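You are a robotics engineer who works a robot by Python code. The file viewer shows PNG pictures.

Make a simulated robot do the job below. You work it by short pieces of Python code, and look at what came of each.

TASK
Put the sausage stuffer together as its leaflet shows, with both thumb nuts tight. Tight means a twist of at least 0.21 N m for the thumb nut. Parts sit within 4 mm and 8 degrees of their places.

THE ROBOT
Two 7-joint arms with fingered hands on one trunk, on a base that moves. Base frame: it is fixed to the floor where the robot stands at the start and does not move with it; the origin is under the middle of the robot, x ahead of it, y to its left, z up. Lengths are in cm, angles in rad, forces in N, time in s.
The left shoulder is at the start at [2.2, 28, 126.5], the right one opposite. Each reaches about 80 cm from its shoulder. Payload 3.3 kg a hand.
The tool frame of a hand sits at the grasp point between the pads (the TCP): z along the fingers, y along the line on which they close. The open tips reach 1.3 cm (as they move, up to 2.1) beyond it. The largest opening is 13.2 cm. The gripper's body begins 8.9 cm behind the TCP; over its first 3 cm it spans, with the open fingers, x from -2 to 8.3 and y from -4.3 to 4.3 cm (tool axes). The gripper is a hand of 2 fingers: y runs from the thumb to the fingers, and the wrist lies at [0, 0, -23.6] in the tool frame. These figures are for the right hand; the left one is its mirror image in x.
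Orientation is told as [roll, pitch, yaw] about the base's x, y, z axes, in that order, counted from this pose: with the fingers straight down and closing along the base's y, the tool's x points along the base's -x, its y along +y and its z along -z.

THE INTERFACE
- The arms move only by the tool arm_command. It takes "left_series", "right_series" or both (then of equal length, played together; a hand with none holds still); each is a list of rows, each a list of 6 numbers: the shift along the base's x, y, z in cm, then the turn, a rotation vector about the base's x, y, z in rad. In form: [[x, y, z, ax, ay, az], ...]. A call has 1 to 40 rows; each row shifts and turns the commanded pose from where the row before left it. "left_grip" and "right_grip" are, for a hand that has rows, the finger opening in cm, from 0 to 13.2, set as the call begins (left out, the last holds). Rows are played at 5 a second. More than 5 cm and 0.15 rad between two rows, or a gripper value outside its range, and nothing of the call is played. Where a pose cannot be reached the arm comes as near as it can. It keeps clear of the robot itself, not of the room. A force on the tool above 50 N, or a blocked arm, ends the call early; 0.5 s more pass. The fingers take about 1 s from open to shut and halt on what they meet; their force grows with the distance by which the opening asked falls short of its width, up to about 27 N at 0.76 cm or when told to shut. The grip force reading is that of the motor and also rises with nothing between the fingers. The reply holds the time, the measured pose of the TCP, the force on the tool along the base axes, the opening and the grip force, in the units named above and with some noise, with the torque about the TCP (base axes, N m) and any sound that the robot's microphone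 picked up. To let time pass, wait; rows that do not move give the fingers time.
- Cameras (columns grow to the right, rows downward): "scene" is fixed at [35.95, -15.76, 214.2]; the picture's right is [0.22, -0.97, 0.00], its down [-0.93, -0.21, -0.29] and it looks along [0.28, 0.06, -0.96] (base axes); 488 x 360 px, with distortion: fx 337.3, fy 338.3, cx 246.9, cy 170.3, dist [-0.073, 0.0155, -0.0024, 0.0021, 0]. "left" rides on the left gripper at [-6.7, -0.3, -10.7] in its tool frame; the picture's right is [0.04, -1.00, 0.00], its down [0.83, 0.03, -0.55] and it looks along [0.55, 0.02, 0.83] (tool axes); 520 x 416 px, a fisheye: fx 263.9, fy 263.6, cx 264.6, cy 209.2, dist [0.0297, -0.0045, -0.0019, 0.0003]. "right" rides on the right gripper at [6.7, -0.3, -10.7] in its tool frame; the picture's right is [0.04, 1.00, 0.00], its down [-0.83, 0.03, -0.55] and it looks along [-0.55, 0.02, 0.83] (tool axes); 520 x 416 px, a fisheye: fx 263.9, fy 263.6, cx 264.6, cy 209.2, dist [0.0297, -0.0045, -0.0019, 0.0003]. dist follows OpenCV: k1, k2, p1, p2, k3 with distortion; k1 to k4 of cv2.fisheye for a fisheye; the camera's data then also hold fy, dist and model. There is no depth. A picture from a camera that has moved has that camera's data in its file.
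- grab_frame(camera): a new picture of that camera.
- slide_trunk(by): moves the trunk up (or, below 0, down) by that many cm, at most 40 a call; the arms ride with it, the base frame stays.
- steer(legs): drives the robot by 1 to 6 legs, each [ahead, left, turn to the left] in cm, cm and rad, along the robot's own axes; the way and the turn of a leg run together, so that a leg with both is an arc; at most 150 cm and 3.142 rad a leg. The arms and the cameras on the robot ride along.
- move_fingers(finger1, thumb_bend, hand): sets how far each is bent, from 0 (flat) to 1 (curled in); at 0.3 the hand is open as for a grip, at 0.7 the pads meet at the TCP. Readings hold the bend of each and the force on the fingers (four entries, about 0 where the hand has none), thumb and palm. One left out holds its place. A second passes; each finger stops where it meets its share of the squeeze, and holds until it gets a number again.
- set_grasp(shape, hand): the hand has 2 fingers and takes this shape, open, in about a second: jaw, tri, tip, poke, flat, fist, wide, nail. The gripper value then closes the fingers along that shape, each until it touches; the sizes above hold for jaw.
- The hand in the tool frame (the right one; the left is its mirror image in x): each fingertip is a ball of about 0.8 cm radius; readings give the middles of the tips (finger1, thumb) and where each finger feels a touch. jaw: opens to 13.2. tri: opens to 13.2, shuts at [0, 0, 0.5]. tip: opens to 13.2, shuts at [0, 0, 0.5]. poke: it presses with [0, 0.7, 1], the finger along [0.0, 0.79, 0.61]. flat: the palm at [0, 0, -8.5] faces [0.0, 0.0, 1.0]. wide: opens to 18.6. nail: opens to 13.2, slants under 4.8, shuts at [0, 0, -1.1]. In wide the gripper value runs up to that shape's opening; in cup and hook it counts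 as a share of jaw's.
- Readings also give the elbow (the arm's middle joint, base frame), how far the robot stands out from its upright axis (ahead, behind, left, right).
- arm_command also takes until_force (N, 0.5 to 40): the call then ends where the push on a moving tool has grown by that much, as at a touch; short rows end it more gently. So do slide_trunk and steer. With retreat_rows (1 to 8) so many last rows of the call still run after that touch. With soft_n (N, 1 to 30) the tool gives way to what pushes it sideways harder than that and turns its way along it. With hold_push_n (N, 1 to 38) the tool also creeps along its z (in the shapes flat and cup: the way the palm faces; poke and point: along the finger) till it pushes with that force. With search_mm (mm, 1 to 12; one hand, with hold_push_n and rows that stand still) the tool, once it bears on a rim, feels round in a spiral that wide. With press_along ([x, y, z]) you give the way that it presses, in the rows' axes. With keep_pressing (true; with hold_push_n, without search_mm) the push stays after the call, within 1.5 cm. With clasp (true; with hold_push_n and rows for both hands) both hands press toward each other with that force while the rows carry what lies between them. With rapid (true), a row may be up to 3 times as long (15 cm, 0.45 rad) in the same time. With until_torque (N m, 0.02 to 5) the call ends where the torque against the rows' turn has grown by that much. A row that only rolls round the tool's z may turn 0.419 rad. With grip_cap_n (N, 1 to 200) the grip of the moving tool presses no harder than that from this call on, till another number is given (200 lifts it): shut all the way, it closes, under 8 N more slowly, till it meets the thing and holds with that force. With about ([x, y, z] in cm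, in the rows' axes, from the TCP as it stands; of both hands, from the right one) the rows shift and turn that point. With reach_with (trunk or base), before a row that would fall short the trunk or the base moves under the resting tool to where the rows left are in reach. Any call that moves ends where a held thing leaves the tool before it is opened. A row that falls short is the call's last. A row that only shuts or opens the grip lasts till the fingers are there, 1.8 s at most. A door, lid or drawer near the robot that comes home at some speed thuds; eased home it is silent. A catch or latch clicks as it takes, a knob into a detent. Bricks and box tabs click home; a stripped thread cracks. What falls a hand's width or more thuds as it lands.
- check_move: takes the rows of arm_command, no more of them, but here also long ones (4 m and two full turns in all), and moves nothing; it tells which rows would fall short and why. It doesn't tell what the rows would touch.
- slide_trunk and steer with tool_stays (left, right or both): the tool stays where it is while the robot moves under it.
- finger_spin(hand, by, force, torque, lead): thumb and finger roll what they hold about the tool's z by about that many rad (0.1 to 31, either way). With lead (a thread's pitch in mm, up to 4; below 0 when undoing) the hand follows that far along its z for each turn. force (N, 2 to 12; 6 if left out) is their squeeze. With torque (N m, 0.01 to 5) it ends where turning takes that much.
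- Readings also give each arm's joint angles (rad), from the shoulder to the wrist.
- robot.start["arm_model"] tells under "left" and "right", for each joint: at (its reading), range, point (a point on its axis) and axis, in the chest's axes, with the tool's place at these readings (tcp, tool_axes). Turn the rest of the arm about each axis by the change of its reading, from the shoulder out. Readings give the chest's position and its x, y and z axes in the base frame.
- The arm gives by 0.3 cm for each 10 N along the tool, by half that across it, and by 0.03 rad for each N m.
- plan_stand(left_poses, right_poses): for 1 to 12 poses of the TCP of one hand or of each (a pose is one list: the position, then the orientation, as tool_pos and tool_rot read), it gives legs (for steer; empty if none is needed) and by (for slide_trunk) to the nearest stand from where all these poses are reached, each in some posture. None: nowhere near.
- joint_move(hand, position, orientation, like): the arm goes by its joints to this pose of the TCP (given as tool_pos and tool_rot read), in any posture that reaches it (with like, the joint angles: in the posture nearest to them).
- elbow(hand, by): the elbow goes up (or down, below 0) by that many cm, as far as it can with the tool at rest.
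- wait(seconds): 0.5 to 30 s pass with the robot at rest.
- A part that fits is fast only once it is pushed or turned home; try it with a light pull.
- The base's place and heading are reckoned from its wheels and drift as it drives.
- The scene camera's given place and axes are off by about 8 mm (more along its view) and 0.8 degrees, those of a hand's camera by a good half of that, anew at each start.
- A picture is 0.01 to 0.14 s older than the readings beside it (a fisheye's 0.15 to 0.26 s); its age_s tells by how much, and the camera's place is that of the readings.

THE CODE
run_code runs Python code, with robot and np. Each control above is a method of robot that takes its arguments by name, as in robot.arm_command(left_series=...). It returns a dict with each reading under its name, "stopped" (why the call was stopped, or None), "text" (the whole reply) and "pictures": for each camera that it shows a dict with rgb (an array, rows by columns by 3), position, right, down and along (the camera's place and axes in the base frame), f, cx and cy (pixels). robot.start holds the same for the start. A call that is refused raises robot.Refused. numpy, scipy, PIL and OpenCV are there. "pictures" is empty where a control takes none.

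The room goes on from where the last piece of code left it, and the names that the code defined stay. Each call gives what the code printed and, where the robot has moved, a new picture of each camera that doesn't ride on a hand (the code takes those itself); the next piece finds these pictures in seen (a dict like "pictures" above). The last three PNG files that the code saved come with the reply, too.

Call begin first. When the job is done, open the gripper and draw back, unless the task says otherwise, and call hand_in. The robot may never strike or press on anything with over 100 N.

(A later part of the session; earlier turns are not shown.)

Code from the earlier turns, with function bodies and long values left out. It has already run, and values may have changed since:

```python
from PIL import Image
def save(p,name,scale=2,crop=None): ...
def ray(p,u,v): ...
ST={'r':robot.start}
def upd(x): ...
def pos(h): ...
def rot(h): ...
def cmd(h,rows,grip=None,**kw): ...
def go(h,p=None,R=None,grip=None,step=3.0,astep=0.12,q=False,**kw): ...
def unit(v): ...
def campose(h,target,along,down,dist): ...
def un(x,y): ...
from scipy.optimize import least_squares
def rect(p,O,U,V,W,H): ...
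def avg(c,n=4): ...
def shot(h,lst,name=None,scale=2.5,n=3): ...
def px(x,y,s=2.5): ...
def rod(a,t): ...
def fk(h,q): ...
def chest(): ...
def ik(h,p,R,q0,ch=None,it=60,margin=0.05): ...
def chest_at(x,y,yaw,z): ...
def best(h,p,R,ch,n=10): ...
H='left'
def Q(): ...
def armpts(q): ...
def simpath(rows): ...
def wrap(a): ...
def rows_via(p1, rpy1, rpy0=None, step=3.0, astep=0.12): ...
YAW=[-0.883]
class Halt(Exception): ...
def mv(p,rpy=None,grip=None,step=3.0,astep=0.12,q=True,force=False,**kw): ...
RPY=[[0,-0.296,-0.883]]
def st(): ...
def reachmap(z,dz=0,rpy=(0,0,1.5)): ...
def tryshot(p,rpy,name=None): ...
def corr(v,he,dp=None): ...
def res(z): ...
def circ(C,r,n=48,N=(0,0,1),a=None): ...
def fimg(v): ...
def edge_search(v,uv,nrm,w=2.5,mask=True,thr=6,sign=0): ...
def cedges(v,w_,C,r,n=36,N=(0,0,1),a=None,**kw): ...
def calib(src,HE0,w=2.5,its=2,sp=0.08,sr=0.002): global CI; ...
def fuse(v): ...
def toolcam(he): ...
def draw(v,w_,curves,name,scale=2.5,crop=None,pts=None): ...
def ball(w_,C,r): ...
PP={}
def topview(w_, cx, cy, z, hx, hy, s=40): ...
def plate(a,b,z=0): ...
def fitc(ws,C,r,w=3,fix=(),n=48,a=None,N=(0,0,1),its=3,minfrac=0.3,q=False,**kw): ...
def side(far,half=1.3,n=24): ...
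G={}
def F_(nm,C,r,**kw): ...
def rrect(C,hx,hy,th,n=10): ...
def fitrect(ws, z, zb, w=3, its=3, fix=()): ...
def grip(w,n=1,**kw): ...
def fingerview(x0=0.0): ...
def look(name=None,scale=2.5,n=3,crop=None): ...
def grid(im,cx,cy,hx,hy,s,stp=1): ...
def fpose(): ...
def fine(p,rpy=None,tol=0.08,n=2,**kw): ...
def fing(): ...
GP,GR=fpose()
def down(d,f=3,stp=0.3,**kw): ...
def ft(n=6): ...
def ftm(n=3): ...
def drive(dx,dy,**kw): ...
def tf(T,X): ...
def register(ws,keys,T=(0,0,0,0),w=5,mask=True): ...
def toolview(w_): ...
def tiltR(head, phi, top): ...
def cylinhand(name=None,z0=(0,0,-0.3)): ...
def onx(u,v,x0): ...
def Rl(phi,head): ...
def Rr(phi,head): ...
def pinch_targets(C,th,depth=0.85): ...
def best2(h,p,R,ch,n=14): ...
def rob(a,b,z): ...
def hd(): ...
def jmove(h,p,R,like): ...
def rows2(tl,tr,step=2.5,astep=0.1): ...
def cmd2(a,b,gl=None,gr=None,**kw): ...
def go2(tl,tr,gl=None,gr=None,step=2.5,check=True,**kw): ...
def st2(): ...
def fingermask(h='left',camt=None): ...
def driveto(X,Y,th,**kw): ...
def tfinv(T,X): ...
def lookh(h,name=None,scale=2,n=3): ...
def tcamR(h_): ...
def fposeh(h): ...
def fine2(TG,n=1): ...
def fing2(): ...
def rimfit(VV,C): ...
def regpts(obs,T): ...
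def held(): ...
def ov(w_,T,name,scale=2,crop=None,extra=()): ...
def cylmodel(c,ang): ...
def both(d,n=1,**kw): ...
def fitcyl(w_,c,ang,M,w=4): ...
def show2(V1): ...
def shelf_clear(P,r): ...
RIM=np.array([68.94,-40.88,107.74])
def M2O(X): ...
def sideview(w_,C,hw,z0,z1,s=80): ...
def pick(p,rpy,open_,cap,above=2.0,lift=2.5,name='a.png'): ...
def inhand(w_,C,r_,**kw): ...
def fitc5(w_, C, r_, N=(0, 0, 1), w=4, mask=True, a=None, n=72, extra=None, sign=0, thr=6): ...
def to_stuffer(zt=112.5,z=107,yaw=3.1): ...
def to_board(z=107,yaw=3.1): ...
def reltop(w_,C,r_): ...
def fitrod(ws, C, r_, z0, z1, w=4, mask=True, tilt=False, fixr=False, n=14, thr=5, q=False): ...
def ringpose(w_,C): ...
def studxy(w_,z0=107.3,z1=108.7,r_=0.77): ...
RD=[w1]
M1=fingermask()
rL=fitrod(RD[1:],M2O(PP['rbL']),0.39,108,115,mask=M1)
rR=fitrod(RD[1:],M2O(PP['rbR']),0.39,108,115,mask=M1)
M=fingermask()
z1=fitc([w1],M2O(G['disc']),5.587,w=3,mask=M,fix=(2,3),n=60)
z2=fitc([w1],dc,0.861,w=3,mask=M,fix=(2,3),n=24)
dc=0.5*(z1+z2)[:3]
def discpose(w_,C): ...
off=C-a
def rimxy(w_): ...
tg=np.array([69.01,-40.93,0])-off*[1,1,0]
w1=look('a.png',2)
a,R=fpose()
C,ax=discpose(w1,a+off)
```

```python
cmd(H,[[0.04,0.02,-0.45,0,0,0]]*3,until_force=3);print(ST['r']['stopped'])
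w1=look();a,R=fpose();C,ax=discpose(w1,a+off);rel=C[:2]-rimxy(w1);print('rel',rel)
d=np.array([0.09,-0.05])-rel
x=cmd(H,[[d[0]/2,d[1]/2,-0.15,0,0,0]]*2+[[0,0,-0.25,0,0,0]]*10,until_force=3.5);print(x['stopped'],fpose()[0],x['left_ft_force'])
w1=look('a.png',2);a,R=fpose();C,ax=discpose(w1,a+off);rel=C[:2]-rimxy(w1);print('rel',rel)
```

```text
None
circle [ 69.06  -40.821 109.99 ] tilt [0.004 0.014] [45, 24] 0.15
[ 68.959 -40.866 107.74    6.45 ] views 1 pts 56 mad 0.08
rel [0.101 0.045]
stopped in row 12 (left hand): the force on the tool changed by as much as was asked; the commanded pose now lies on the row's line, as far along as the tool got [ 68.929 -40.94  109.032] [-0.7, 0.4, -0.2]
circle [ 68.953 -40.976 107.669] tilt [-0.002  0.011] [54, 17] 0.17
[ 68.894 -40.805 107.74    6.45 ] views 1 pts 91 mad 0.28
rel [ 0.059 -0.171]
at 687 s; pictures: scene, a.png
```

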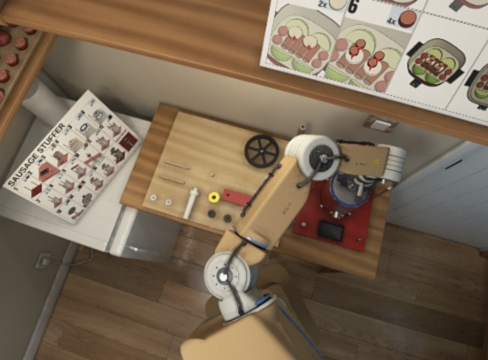

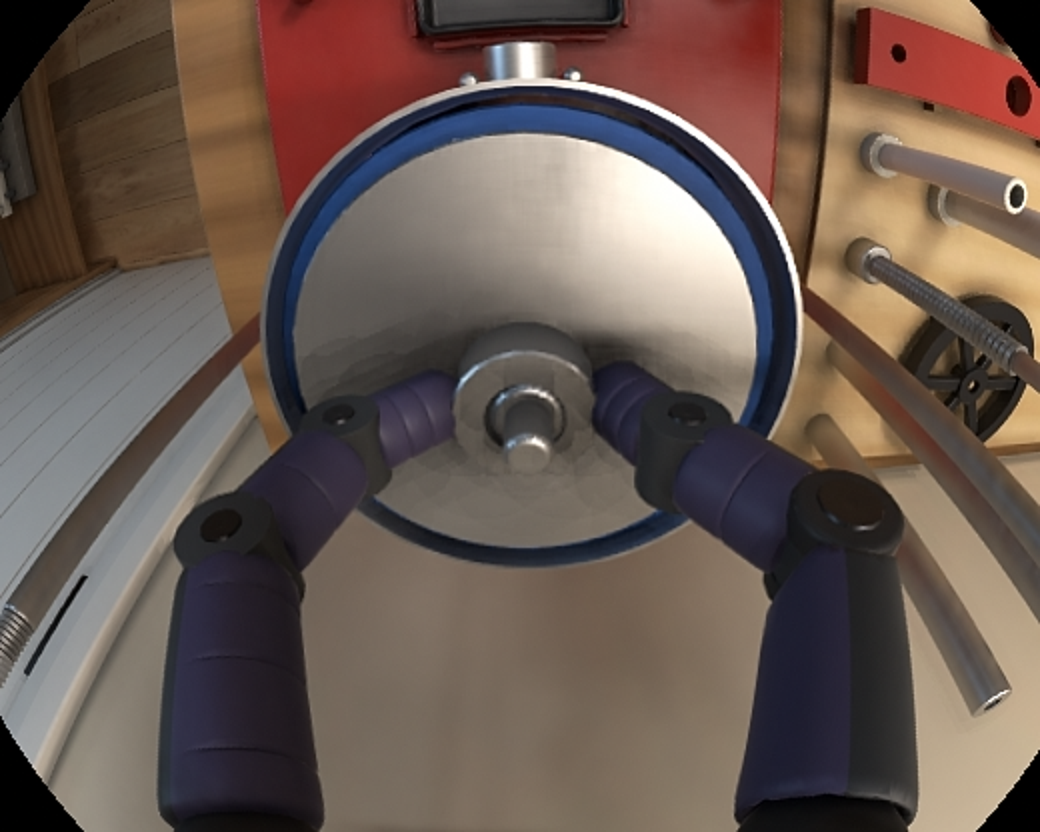

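```python
cmd(H,[[0,0,-0.1,0,0,0]]);grip(5,2);mv(pos(H)+[0,0,3.5],step=1.2);w1=look()
M=fingermask();z1=fitc([w1],[69,-40.93,107.5],5.587,w=3,mask=M,fix=(3,),n=60)
mv([60,-40,113],grip=13.2);SP=[]
mv([58,-33,111.5]);SP.append(look());mv([60,-25,108.5]);SP.append(look('a.png',2));st()
mv([60,-18,107]);SP.append(look());mv([62,-9,107],[0,0,2.4]);SP.append(look('b.png',2))
sp=M2O(PP['spin']);print(sp)
zsp=fitrod(SP,sp,0.45,104.8,106.3,n=8,w=3);zsp2=fitrod(SP,sp,0.7,94,103.5,w=3)
Image.fromarray(np.hstack([sideview(w_,sp,2.5,89.5,108,50) for w_ in SP])).save('c.png')
```

```text
[ 69.028 -41.093 107.658   5.587] views 1 pts 49 mad 0.14
left t 694.7 pos [60.21, -24.9, 108.61] rot [0.001, 0.0, 3.101] F [0.6, -1.3, 0.9] M [-0.04, -0.01, 0.02] w 13.14 gf 0.0 stop: None
left q [1.963, 1.126, -2.168, 2.189, -1.279, -0.003, 1.833] elbow [62.85, -5.68, 145.43] chest [12.18, -28.55, 140.95]
shelf 6.9
[ 71.16  -21.195 106.748]
rod [ 71.246 -21.126   0.502   0.      0.   ] [16, 6, 16, 14] 0.37
rod [ 71.249 -21.15    0.677   0.      0.   ] [28, 24, 12, 24] 0.35
at 699 s; pictures: scene, a.png, b.png, c.png
```

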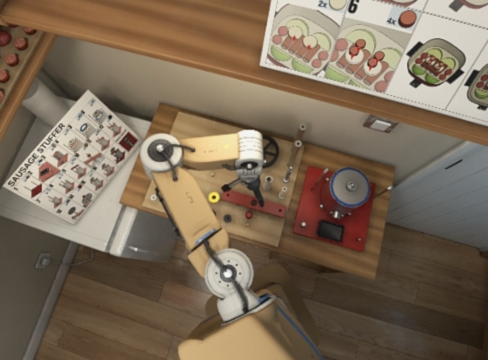

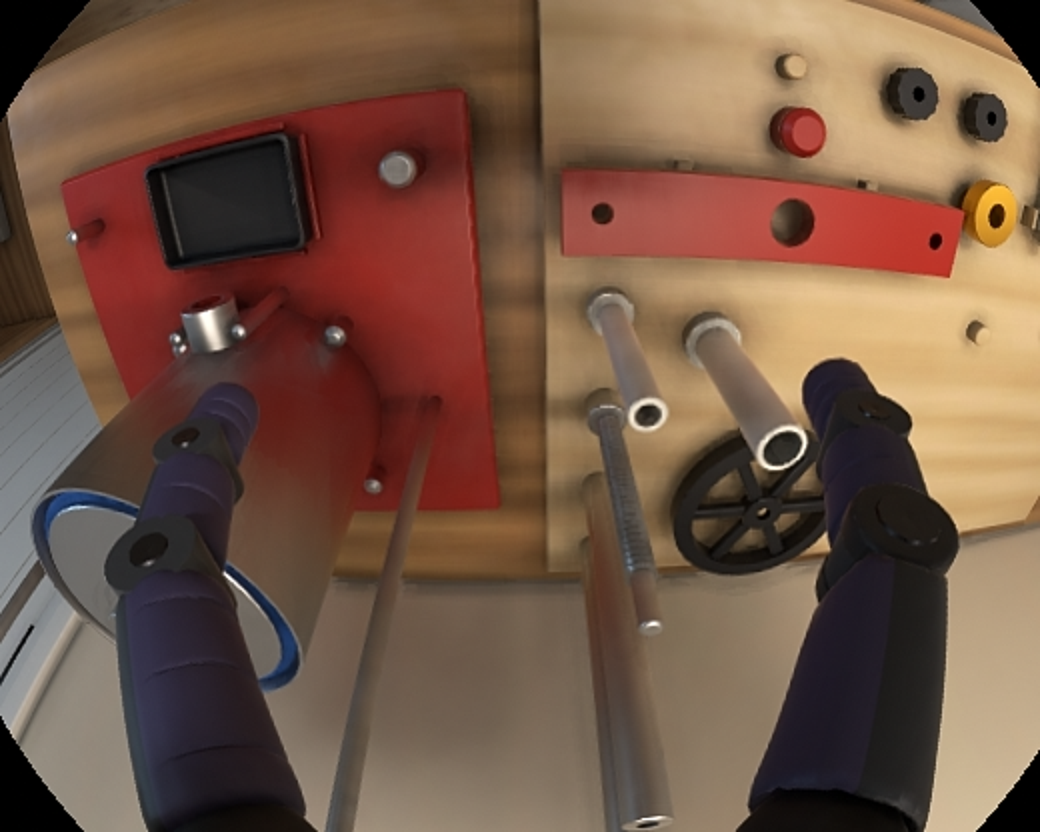

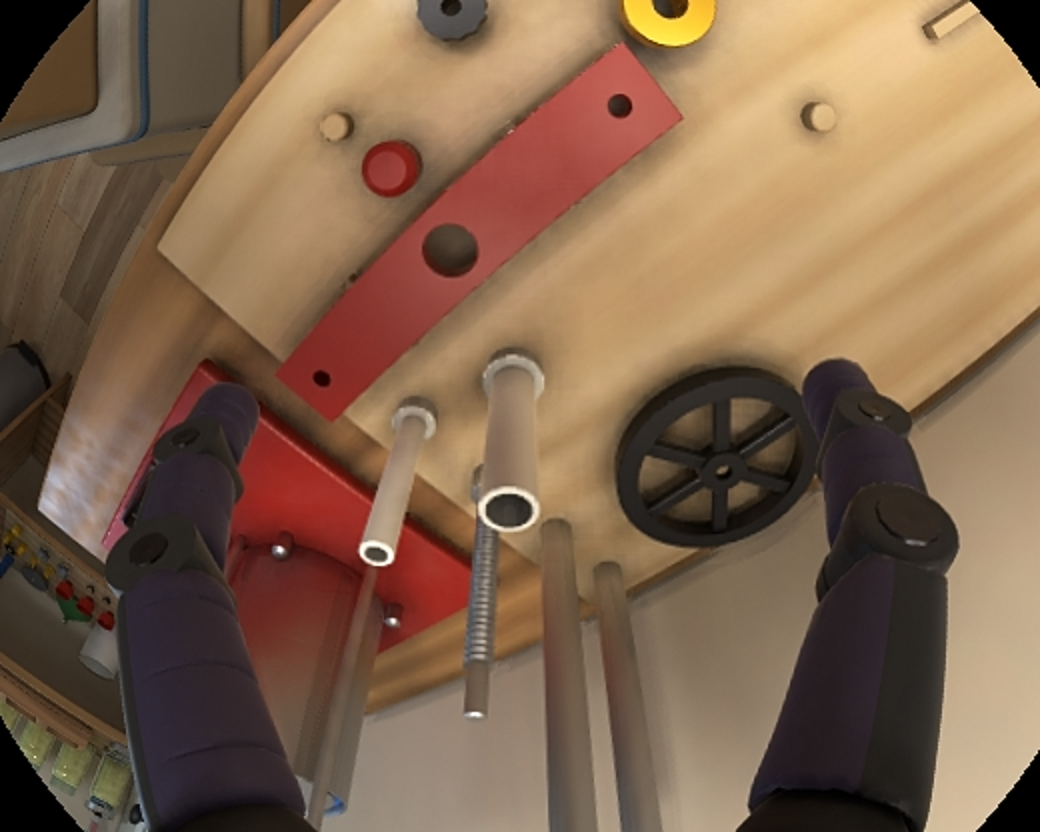

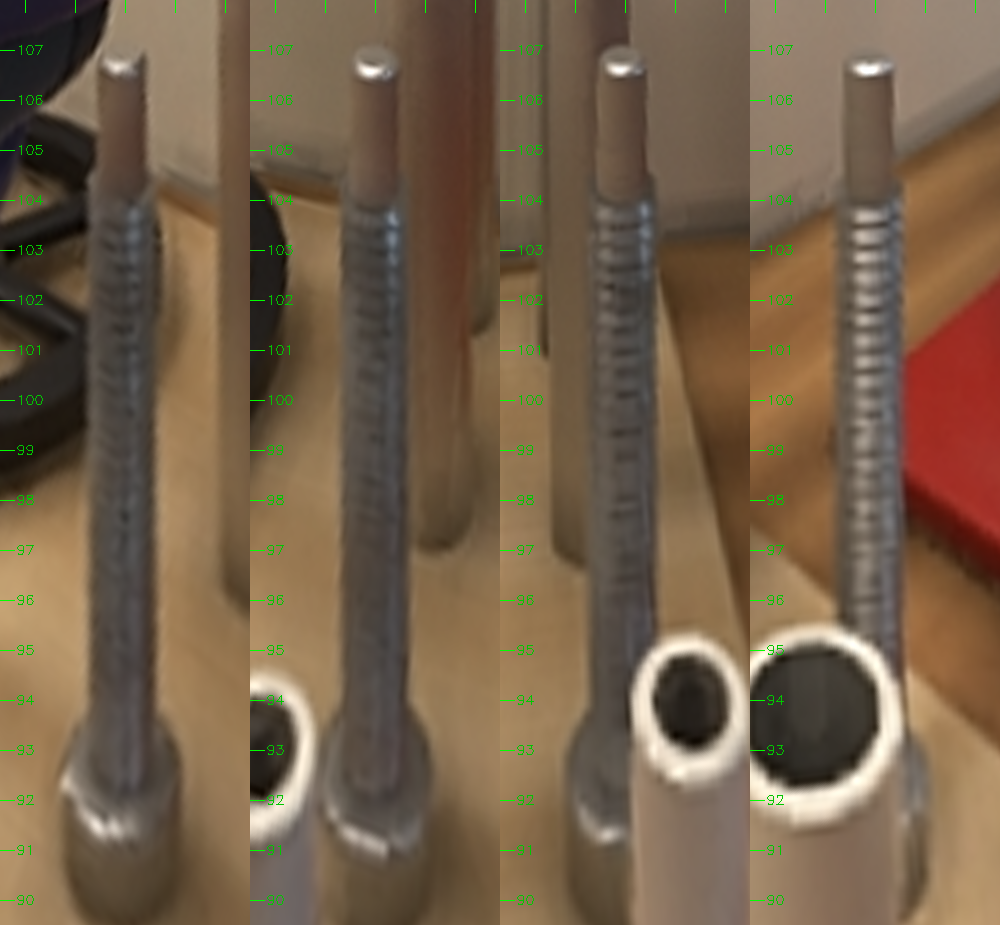

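```python
sp=np.array([71.24,-21.15,0])
mv([66,-16,110],[0,0,3.1],grip=3.6);mv([sp[0]-0.3,sp[1],109.5]);st()
w1=look();print(fitrod([w1]+SP,sp,0.68,94,103.5,w=3,mask=fingermask()))
w1=pick([sp[0],sp[1]-0.05,101.8],[0,0,3.1],3.6,18,above=6,lift=3.6)
```

```text
left t 704.4 pos [70.72, -21.14, 109.65] rot [-0.006, 0.001, 3.102] F [0.9, 0.0, 0.2] M [0.02, 0.02, -0.02] w 3.67 gf 0.1 stop: None
left q [-0.759, 2.126, 0.302, 1.812, -0.965, 0.257, 1.436] elbow [61.41, -5.74, 150.27] chest [12.25, -28.55, 140.65]
shelf 1.7
rod [ 71.286 -21.195   0.677   0.      0.   ] [26, 0, 26, 14, 26] 0.38
[ 71.286 -21.195   0.677   0.      0.   ]
fine [ 71.142 -21.275 107.723] err [0.098 0.075 0.077] rot [ 0.008 -0.003 -0.001]
at [ 71.307 -21.209 101.704] want [ 71.24 -21.2  101.8 ]
w 0.78 gf 17.6 tips [[-0.01, 1.01, 0.52], [-0.06, -1.18, 0.36]] ff [16.1, 0.0, 0.0, 0.1, 16.0, 0.0] F [0.2, -0.1, -0.8] M [0.02, 0.0, 0.01] ['left_touch: [[-0.15, 0.72, 0.5], [-0.06, -0.68, 0.44]]']
w 0.77 gf 17.7 tips [[-0.01, 1.01, 0.52], [-0.06, -1.18, 0.36]] ff [16.0, 0.0, 0.0, 0.0, 15.8, 0.0] F [0.0, -0.3, -1.9] M [-0.01, -0.01, -0.01] ['left_touch: [[-0.16, 0.69, 0.44], [-0.13, -0.69, 0.42]]']
F [-0.13, -0.11, -1.9]
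at 714 s; pictures: scene, a.png
```

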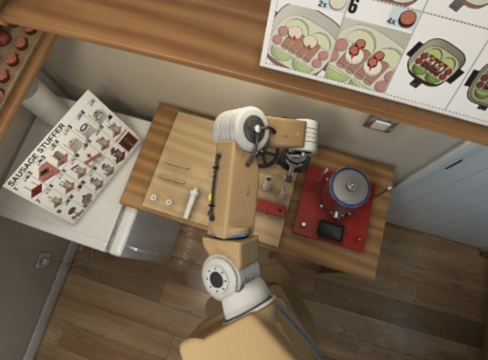

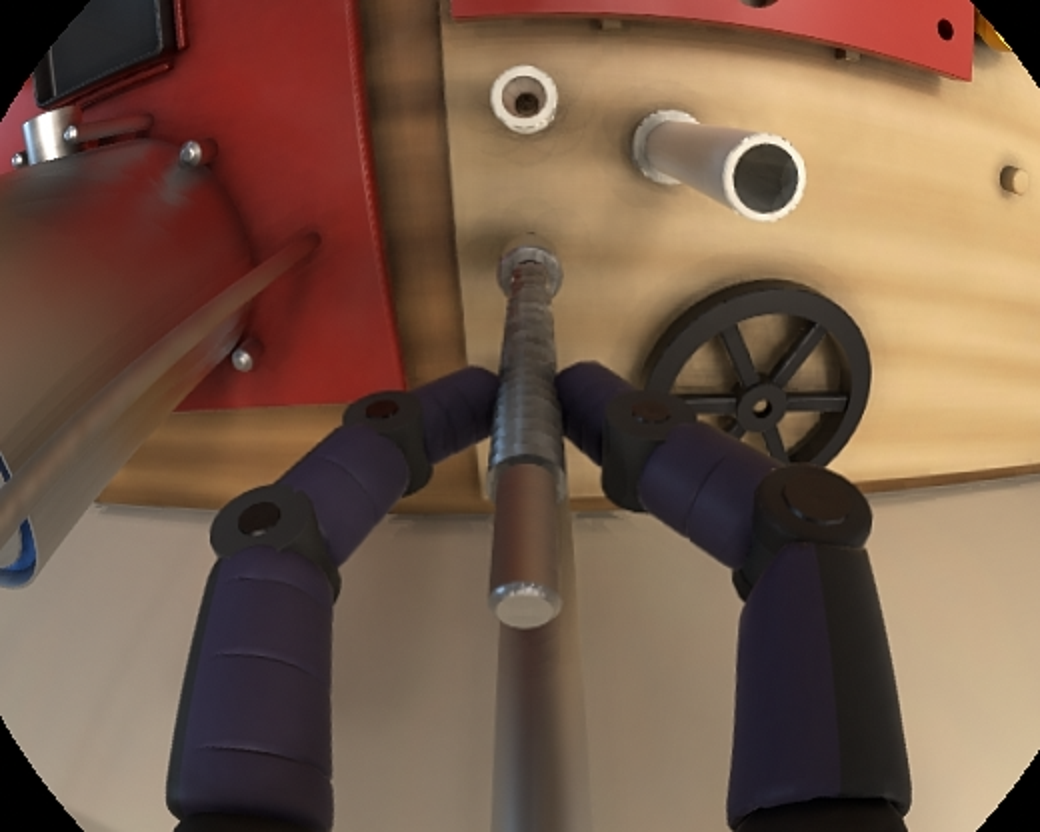

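```python
SPG=GP.copy()
x=upd(robot.elbow(hand='left',by=-10));print(x['stopped']);st()
print(robot.check_move(left_series=[[0,-3.2,1.5,0,0,0],[-11,0,0,0,0,0],[-3,-8,3,0,0,0],[0,-8,11,0,0,0],[11,0,0,0,0,0]])['text'])
```

```text
None
left t 715.4 pos [71.29, -21.27, 105.33] rot [0.007, -0.005, 3.094] F [-0.4, -0.3, -1.4] M [0.0, 0.01, 0.01] w 0.77 gf 17.7 stop: None
left q [-1.094, 1.997, 0.679, 1.7, -1.091, 0.138, 1.312] elbow [62.49, -4.45, 144.54] chest [12.31, -28.42, 140.43]
shelf 7.3
left hand would fall short: row 5 (row 5: joint 2, 5 at its end (1 is at the shoulder); short by 1.3 cm and 0.017 rad; another posture of the arm reaches the last pose; with reach_with the robot looks for a place from which the rows are in reach)
left fingertips at the last pose, as now bent (base frame): [[68.3, -41.5, 120.4], [68.4, -39.2, 120.5]]
at 715 s; pictures: scene
```

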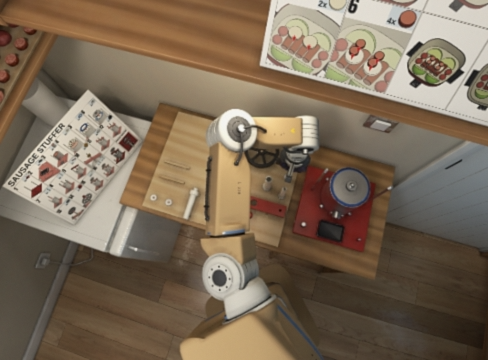

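```python
mv([71.2,-24.5,107],step=1.5,until_force=3);mv([60,-24.5,107],step=1.5,until_force=3);st()
mv([59,-17,107],step=1.5);st()
def jpath(q0,q1,n=20):
    c,C=chest();out=[]
    for s_ in np.linspace(0,1,n):
        t,R_,P_,A_=fk('left',np.array(q0)*(1-s_)+np.array(q1)*s_);out.append(np.r_[C@t+c,(C@R_)[:,2],C@P_[3]+c])
    return np.array(out)
q1_,e,P_=ik(H,pos(H),rot(H),[1.5,1.5,-1.7,2.2,-1.3,-0.1,1.6]);print(q1_,e);print(jpath(Q(),q1_,8))
```

```text
left t 722.9 pos [60.09, -24.47, 106.9] rot [0.0, 0.0, 3.103] F [0.6, 0.1, -0.9] M [-0.02, 0.0, -0.02] w 0.77 gf 18.2 stop: None
left q [-0.923, 2.171, 0.489, 2.201, -0.949, -0.007, 1.855] elbow [62.37, -7.85, 149.43] chest [12.09, -28.66, 140.64]
shelf 2.8
left t 725.1 pos [58.87, -16.99, 107.14] rot [-0.002, -0.003, 3.093] F [0.2, 0.4, -1.3] M [-0.03, -0.02, 0.01] w 0.8 gf 18.2 stop: None
left q [-0.623, 1.843, 0.276, 2.349, -1.157, -0.089, 1.691] elbow [60.17, 1.2, 145.94] chest [12.23, -28.48, 140.67]
shelf 6.3
[ 1.853  1.442 -2.034  2.335 -1.416 -0.099  1.687] 0.00018058741233120952
[[ 58.773 -16.702 107.153  -0.002  -0.     -1.     60.427   1.431 146.008]
 [ 59.712 -14.412 107.521   0.014   0.001  -1.     59.035   4.027 145.725]
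 [ 59.382 -13.468 107.172  -0.002  -0.017  -1.     58.05    5.843 144.367]
 [ 58.432 -13.809 106.492  -0.031  -0.043  -0.999  57.678   6.625 142.513]
 [ 57.462 -14.962 105.92   -0.06   -0.063  -0.996  57.944   6.371 140.811]
 [ 56.977 -16.259 105.751  -0.071  -0.064  -0.995  58.691   5.315 139.824]
 [ 57.376 -17.079 106.125  -0.054  -0.042  -0.998  59.629   3.871 139.913]
 [ 58.873 -16.991 107.135  -0.003   0.002  -1.     60.401   2.533 141.165]]
at 725 s; pictures: scene
```

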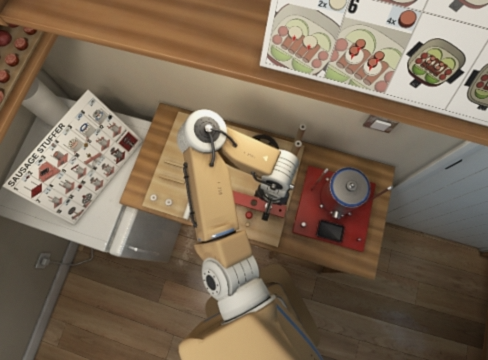

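```python
x=upd(robot.joint_move(hand='left',position=[57.5,-18,107.5],orientation=[0,0,3.1],like=[float(v) for v in q1_]));st();fing()
YAW[0]=3.1;RPY[0]=[0,0,3.1]
mv([58,-28,108.5]);mv([57,-38,112]);st()
upd(robot.slide_trunk(by=-3));st()
print(robot.check_move(left_series=[[0,-3,13,0,0,0],[12,0,0,0,0,0]])['text'])
for r_ in simpath(rows_via([57,-41,122],[0,0,3.1]))[-1:]: print(r_)
```

```text
left t 729.4 pos [57.41, -17.96, 107.36] rot [-0.001, -0.004, 3.099] F [-0.7, 0.8, -3.6] M [-0.03, 0.0, 0.03] w 0.76 gf 18.0 stop: None
left q [1.812, 1.414, -1.988, 2.396, -1.421, -0.105, 1.784] elbow [60.62, 1.66, 141.53] chest [12.17, -28.52, 140.92]
shelf 10.7
w 0.76 gf 18.0 tips [[-0.01, 1.01, 0.52], [-0.06, -1.18, 0.36]] ff [15.7, 0.0, 0.1, 0.1, 15.3, 0.1] F [-0.7, 0.8, -3.6] M [-0.03, 0.0, 0.03] ['left_touch: [[-0.13, 0.53, 0.49], [-0.01, -0.73, 0.36]]']
left t 732.1 pos [57.17, -38.2, 111.91] rot [0.004, -0.001, 3.107] F [-0.3, 0.5, -1.9] M [0.02, 0.01, 0.01] w 0.75 gf 18.4 stop: None
left q [1.887, 0.675, -1.991, 1.927, -1.274, 0.15, 2.047] elbow [61.86, -18.4, 147.92] chest [12.08, -28.82, 141.27]
shelf 4.3
left t 733.1 pos [57.13, -38.09, 108.99] rot [0.01, -0.001, 3.104] F [-0.3, -0.7, -2.3] M [-0.01, 0.0, 0.01] w 0.75 gf 17.7 stop: None
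left q [1.735, 0.712, -1.754, 1.908, -1.449, 0.086, 2.014] elbow [62.76, -18.61, 141.91] chest [12.18, -28.66, 138.33]
shelf 10.3
every row is in reach
left fingertips at the last pose, as now bent (base frame): [[69.1, -42.1, 121.4], [69.2, -39.8, 121.5]]
(array([ 2.168,  0.535, -1.924,  1.729, -1.466,  0.493,  1.946]), np.float64(9.288596775470388e-06), np.float64(0.977569867908735))
at 733 s; pictures: scene
```

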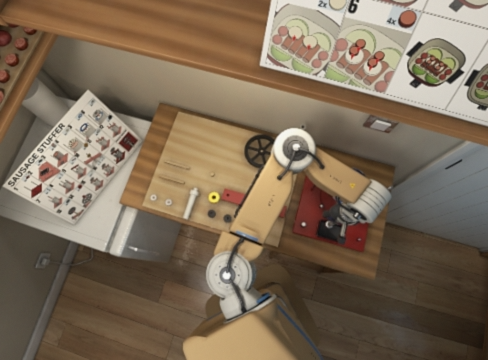

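```python
drive(-5,-3)
mv([56,-41,122.3],step=2);st()
w1=look('a.png',2)
mv([63,-41,122.3],step=2);st()
w2=look('b.png',2)
```

```text
drive None [7.34, -31.46, -0.861]
left t 737.5 pos [56.09, -41.06, 122.34] rot [0.0, -0.001, 3.097] F [-0.7, -0.8, -2.1] M [-0.02, -0.02, 0.0] w 0.75 gf 18.0 stop: None
left q [2.327, 0.604, -2.187, 1.752, -1.323, 0.564, 1.843] elbow [53.54, -19.29, 154.56] chest [7.28, -31.51, 138.49]
shelf 3.7
left t 739.3 pos [62.81, -40.59, 122.26] rot [-0.002, -0.005, 3.095] F [-0.2, 0.1, -1.5] M [-0.03, -0.02, 0.0] w 0.75 gf 17.4 stop: None
left q [2.285, 0.571, -2.32, 1.442, -1.344, 0.618, 1.531] elbow [53.6, -21.08, 154.06] chest [7.46, -31.58, 138.44]
shelf 1.5
at 740 s; pictures: scene, a.png, b.png
```

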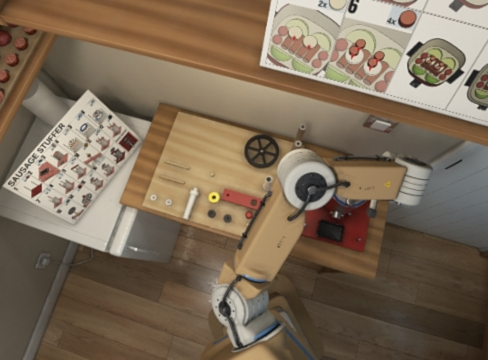

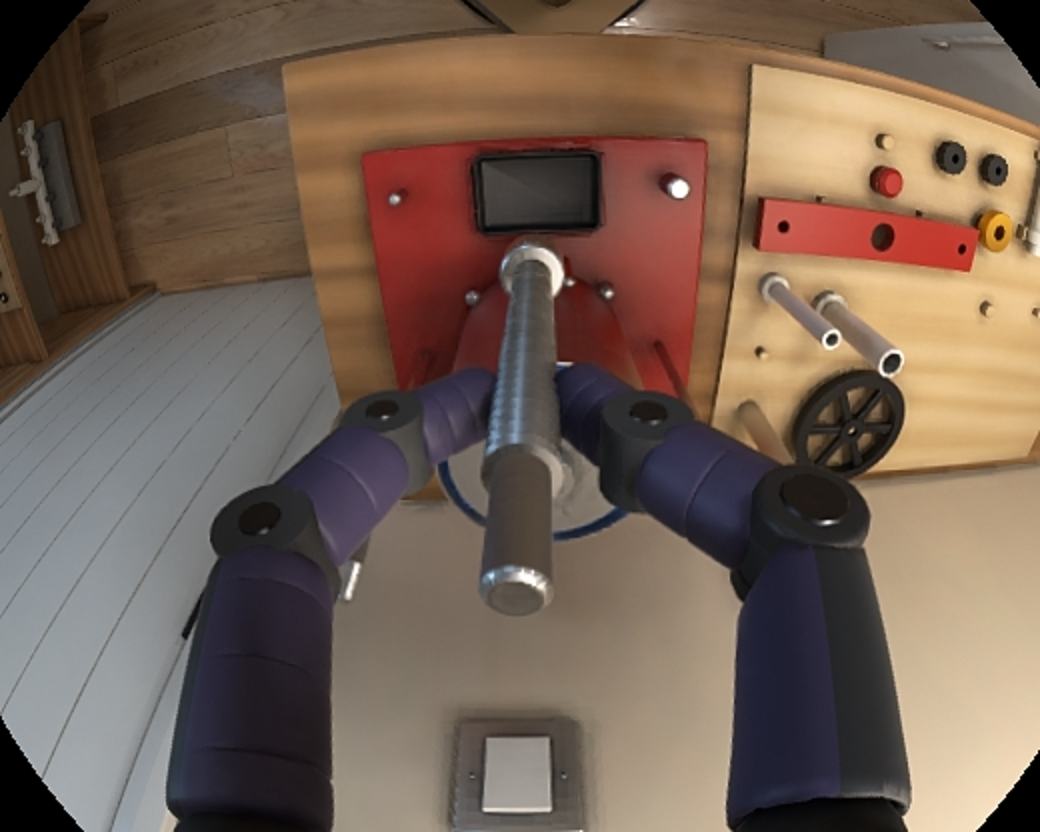

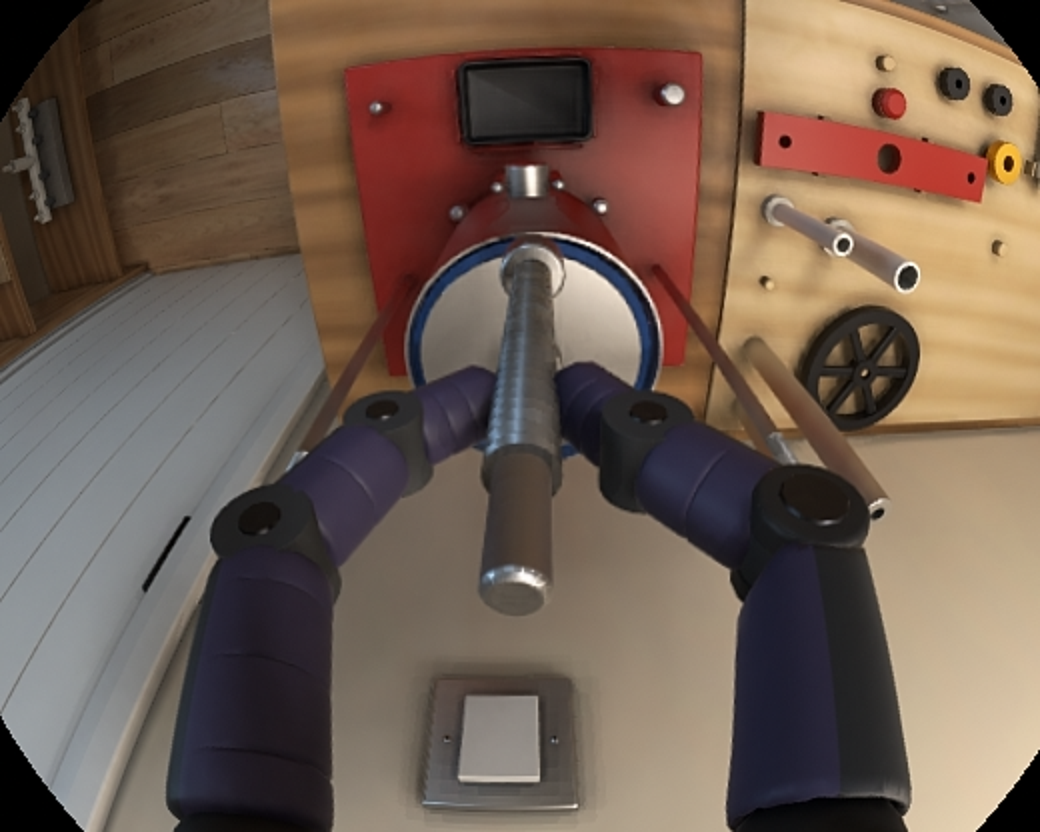

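```python
print(armpts(Q())[3:6])
M=fingermask()
def axis_from(v,uvt,uvb,L,xp):
    o,d1=ray(v,*uvt);_,d2=ray(v,*uvb)
    def f(t):
        A=o+t[0]*d1;B=o+t[1]*d2;s_=(0.43-A[2])/(B[2]-A[2]);return [np.linalg.norm(A-B)-L,(A+s_*(B-A))[0]-xp]
    t=least_squares(f,[7.5,19]).x;return o+t[0]*d1,o+t[1]*d2
v=toolview(w1)
A,B=axis_from(v,px(514,595,2),px(533,268,2),14.2,-0.08);print(A,B)
zz=fitrod([v],0.5*(A+B),0.68,2.0,8.0,w=3,mask=M,tilt=True,fixr=True)
cs_=fitc([v],B,1.15,w=3,mask=False,a=np.r_[np.linspace(1.2,2.4,10),np.linspace(3.9,5.1,10)],fix=(2,3))
axn=unit(B-A)
draw(v,v,[circ(A,0.42,20,N=axn),circ(A+2.6*axn,0.68,20,N=axn),circ(B,1.15,24,N=axn),circ(B+1.85*axn,1.15,24,N=axn)],'a.png',5,(200,100,330,320))
M2=M.copy();M2[110:330,238:290]=1
print(fitc([w2],[69,-40.95,107.55],5.587,w=4,mask=M2,sign=-1,n=72,fix=(2,3)),fitc([w1,w2],[69,-40.95,107.55],5.587,w=4,mask=M2,sign=-1,n=72,fix=(3,),minfrac=0.1))
```

```text
[[ 53.89  -20.937 153.796]
 [ 58.66  -40.26  151.86 ]
 [ 62.753 -40.303 146.084]]
[ 0.03   0.175 -4.67 ] [-0.275 -0.259  9.52 ]
rod [-0.223 -0.121  0.68   0.031 -0.021] [28] 0.17
[-0.042 -0.165  9.52   1.15 ] views 1 pts 20 mad 0.34
[ 68.872 -41.069 107.55    5.587] views 1 pts 29 mad 0.27
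[ 68.841 -41.056 107.808   5.587] views 1 pts 28 mad 0.08
[ 68.872 -41.069 107.55    5.587] [ 68.841 -41.056 107.808   5.587]
at 740 s; pictures: a.png
```

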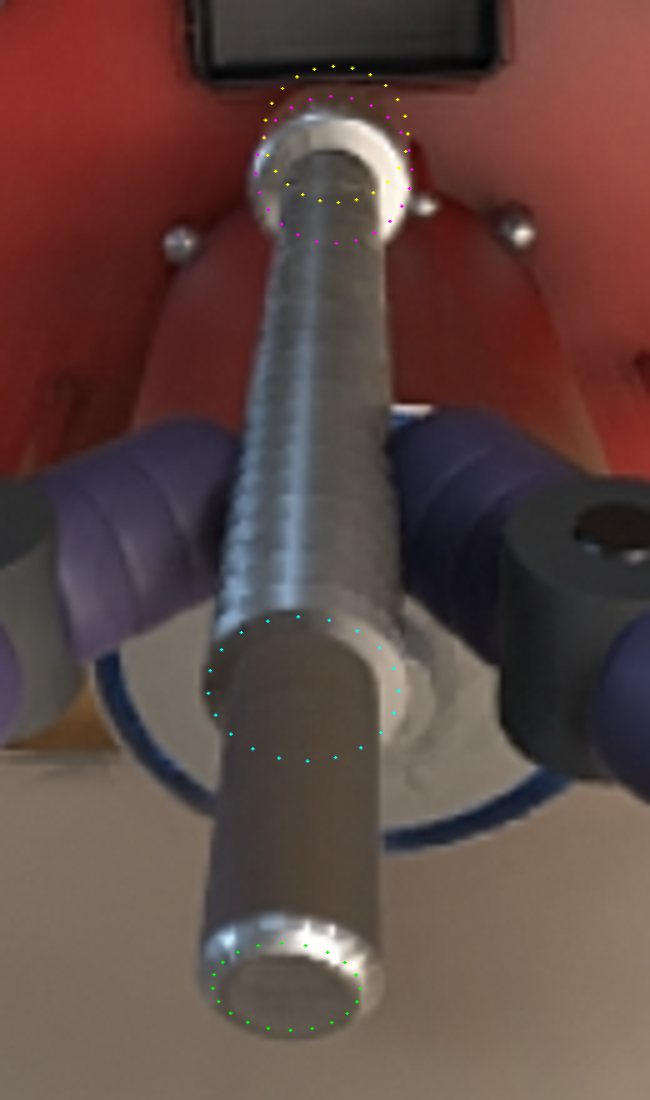

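```python
import inspect
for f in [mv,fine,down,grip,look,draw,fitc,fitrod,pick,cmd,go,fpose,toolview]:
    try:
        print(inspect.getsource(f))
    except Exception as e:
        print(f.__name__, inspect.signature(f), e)
```

```text
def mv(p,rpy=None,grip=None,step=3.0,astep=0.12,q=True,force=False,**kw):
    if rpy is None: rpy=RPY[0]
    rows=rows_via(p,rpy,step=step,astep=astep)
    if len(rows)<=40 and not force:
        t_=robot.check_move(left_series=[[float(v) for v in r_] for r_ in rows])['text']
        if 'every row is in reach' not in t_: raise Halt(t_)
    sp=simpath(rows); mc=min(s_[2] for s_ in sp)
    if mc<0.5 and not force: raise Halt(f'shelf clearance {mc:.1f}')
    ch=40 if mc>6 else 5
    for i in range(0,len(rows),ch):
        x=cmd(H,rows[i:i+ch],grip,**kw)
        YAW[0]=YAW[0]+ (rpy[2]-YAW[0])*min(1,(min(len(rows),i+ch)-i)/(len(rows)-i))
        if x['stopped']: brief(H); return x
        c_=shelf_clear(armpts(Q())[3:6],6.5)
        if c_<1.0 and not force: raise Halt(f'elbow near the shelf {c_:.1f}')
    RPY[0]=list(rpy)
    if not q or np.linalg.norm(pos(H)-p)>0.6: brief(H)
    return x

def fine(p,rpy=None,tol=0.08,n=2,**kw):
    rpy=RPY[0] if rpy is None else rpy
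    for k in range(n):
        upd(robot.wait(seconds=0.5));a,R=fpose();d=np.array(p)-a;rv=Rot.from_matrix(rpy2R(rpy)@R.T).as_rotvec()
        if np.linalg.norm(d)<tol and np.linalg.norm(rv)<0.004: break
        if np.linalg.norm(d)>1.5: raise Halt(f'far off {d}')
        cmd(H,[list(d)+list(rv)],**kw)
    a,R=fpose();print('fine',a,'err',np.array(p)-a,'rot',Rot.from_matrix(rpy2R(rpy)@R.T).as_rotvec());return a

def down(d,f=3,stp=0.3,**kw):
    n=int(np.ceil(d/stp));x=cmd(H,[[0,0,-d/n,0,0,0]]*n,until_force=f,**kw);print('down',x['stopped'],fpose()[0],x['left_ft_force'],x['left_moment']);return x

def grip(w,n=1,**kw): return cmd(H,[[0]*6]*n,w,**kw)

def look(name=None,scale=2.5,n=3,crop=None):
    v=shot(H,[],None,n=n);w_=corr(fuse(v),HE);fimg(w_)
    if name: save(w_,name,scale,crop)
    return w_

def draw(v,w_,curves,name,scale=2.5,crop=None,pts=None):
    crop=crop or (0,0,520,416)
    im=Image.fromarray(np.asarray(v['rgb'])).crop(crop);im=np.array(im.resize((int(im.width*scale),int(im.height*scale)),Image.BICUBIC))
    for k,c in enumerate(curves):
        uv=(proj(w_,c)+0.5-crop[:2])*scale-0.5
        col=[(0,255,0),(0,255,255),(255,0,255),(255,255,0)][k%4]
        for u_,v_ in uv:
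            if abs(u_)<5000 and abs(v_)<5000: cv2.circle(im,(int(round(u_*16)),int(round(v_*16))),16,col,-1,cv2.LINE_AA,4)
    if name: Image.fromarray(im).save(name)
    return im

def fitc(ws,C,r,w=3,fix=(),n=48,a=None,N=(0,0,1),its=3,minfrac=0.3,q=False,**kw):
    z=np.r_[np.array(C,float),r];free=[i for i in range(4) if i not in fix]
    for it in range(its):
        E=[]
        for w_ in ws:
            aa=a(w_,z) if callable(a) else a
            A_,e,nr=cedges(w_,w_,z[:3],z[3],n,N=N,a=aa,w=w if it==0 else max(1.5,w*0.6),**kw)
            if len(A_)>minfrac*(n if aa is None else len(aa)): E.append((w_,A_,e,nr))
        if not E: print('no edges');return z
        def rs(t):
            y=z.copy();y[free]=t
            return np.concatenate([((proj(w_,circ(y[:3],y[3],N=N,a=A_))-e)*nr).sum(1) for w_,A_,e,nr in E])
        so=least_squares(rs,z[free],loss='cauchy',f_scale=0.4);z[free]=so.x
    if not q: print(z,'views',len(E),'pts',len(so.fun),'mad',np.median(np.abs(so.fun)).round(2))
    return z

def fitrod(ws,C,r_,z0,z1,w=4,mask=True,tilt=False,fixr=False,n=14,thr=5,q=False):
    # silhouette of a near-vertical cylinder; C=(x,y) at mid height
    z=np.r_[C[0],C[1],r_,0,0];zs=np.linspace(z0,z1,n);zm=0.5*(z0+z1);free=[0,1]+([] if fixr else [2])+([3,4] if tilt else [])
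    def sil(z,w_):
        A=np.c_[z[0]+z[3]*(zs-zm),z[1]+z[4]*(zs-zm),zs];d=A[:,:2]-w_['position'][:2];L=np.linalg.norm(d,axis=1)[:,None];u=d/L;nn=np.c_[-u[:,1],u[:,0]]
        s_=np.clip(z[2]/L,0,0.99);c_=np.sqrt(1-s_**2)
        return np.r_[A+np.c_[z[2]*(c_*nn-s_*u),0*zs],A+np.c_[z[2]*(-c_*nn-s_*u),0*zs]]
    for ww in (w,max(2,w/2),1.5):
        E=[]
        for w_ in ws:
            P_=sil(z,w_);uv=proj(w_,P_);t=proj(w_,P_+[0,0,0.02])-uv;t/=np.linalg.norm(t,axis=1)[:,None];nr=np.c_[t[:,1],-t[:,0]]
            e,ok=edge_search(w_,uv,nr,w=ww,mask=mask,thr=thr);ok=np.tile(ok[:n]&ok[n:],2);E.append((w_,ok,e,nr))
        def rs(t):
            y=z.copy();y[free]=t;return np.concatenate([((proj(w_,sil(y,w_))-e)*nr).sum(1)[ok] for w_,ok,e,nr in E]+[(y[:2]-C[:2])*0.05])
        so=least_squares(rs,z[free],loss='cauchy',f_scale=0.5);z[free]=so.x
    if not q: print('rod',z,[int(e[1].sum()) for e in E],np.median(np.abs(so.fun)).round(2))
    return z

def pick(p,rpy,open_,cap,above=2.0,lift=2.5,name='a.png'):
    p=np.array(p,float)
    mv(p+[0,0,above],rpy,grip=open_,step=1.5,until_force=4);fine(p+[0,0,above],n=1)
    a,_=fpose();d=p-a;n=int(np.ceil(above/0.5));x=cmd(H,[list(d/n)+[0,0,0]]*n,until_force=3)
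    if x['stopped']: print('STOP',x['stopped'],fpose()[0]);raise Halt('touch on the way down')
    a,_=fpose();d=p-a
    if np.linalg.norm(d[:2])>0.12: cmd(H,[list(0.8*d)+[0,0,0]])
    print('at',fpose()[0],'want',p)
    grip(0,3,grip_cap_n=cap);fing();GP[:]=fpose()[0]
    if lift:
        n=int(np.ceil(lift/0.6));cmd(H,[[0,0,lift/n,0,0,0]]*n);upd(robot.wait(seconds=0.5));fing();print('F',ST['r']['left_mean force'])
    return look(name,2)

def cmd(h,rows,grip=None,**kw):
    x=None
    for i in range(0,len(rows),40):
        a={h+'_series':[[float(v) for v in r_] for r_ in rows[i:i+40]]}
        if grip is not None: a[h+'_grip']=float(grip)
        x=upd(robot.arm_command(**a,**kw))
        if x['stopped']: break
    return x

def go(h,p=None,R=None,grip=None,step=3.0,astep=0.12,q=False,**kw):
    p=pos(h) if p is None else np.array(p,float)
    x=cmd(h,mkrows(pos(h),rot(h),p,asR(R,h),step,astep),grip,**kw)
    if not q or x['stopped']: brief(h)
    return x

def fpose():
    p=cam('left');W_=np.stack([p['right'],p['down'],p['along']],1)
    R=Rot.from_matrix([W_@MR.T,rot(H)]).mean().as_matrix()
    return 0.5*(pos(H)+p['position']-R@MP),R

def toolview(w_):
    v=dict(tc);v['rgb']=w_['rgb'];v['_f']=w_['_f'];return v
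at 740 s; pictures: none, as the robot has not moved
```

```python
print(fpose())
mv([68.93,-41.28,122.3],[0,0,3.1],until_force=3)
fine([68.93,-41.28,122.3],n=1)
w=look('a.png',2.5)
a,R=fpose()
sb=a+R@np.array([-0.08,-0.23,11.37]);print('socket bottom',sb)
z=fitc([w],[68.86,-41.06,107.74],6.55,fix=(2,3))
print(ST['r']['text'])
```

```text
(array([ 62.809, -40.745, 122.208]), array([[ 0.999, -0.044, -0.001],
       [-0.044, -0.999, -0.   ],
       [-0.001,  0.   , -1.   ]]))
Traceback (most recent call last):
  File "code101", line 2, in <module>
    mv([68.93,-41.28,122.3],[0,0,3.1],until_force=3)
    ~~^^^^^^^^^^^^^^^^^^^^^^^^^^^^^^^^^^^^^^^^^^^^^^
  File "code21", line 40, in mv
    if c_<1.0 and not force: raise Halt(f'elbow near the shelf {c_:.1f}')
                             ^^^^^^^^^^^^^^^^^^^^^^^^^^^^^^^^^^^^^^^^^^^^
Halt: elbow near the shelf 0.8
at 743 s; pictures: scene
```

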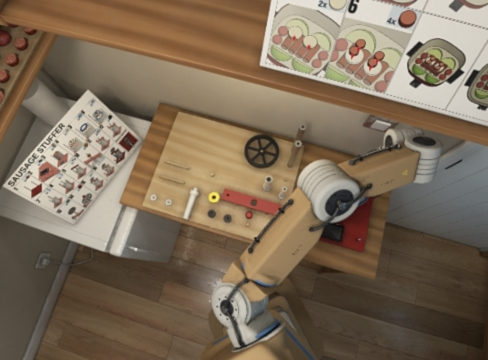

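```python
print(fpose());print(ST['r']['text'])
print(armpts(Q()))
w=look('a.png',2.5)
```

```text
(array([ 68.931, -41.426, 122.47 ]), array([[ 0.999, -0.036,  0.006],
       [-0.036, -0.999,  0.   ],
       [ 0.006, -0.001, -1.   ]]))
t: 743.0
left_tool_pos: [68.9, -41.47, 122.45]
left_tool_rot: [-0.001, 0.005, 3.106]
left_ft_force: [-0.5, 0.4, -2.1]
left_moment: [-0.02, 0.01, 0.01]
left_width: 0.75
left_grasp_force: 18.1
left_shape: jaw
left_bend: [0.68, 0.67]
left_finger forces: [15.3, 0.0, 0.0, 0.0, 15.1, 0.0]
left_fingertips: [[-0.01, 1.01, 0.52], [-0.06, -1.18, 0.36]]
left_touch: [[-0.1, 0.62, 0.49], [-0.12, -0.56, 0.32]]
left_joint angles: [2.187, 0.415, -2.517, 1.002, -1.33, 0.808, 1.239]
left_elbow: [52.86, -25.86, 152.22]
right_tool_pos: [10.67, -78.17, 119.57]
right_tool_rot: [-0.004, 0.297, 2.285]
right_ft_force: [0.6, -0.7, 0.4]
right_moment: [0.0, 0.01, 0.03]
right_width: 13.19
right_grasp_force: 0.1
right_shape: jaw
right_bend: [0.3, 0.3]
right_finger forces: [0.0, 0.0, 0.0, 0.1, 0.0, 0.1]
right_fingertips: [[0.02, 7.43, 0.46], [0.02, -7.44, 0.56]]
right_joint angles: [2.086, 0.805, -1.744, 2.241, -1.461, 0.103, -1.714]
right_elbow: [-14.53, -78.21, 149.04]
left joints allow a turn about the tool's z of: [4.189, -1.745]
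trunk travel left (down, up): [-66.6, 9.5]
robot x, y, heading: [7.36, -31.45, -0.861]
stands out: [52.7, 29.6, 45.3, 53.5]
chest position: [7.44, -31.58, 138.44]
chest axes: [[0.6526, -0.7577, -0.0054], [0.7577, 0.6526, -0.0001], [0.0037, -0.004, 1.0]]
[[ 24.835 -18.724 138.499]
 [ 29.842 -14.409 138.489]
 [ 36.781 -17.063 143.094]
 [ 53.037 -25.647 152.335]
 [ 63.778 -42.478 151.231]
 [ 68.706 -41.001 146.369]
 [ 68.743 -41.012 140.868]]
at 744 s; pictures: scene, a.png
```

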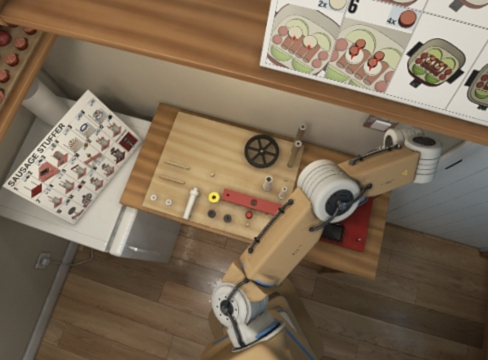

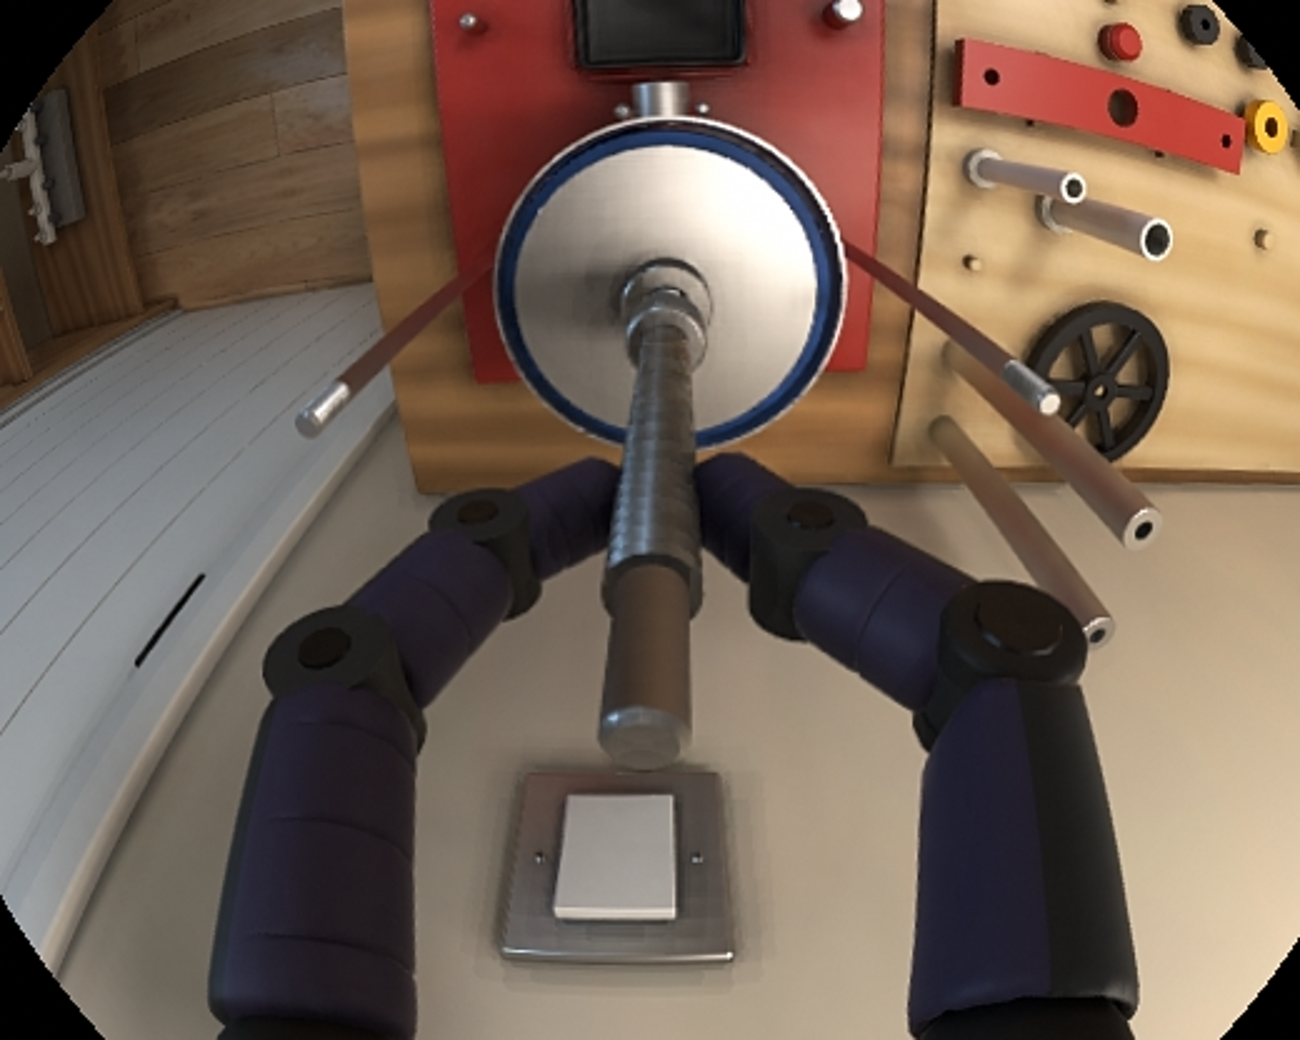

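```python
a,R=fpose()
sb=a+R@np.array([-0.08,-0.23,11.37]);print('socket bottom',sb)
z1=fitc([w],[68.86,-41.06,107.74],6.62,fix=(2,),w=2)
z2=fitc([w],[68.86,-41.06,107.6],5.7,fix=(2,),w=4)
st_=a+R@np.array([-0.07,-0.19,9.52])
draw(w,w,[circ(z1[:3],z1[3]),circ(z2[:3],z2[3]),circ(sb,1.15),circ(st_,1.15),circ([z1[0],z1[1],109.1],1.6),circ([z1[0],z1[1],110.35],0.5)],'a.png',7,crop=(190,40,345,190))
save(w,'b.png',12,(235,90,300,160))
```

```text
socket bottom [ 68.923 -41.188 111.1  ]
[ 68.811 -41.074 107.74    6.503] views 1 pts 41 mad 0.25
[ 68.934 -41.144 107.6     5.637] views 1 pts 45 mad 0.12
at 744 s; pictures: a.png, b.png
```

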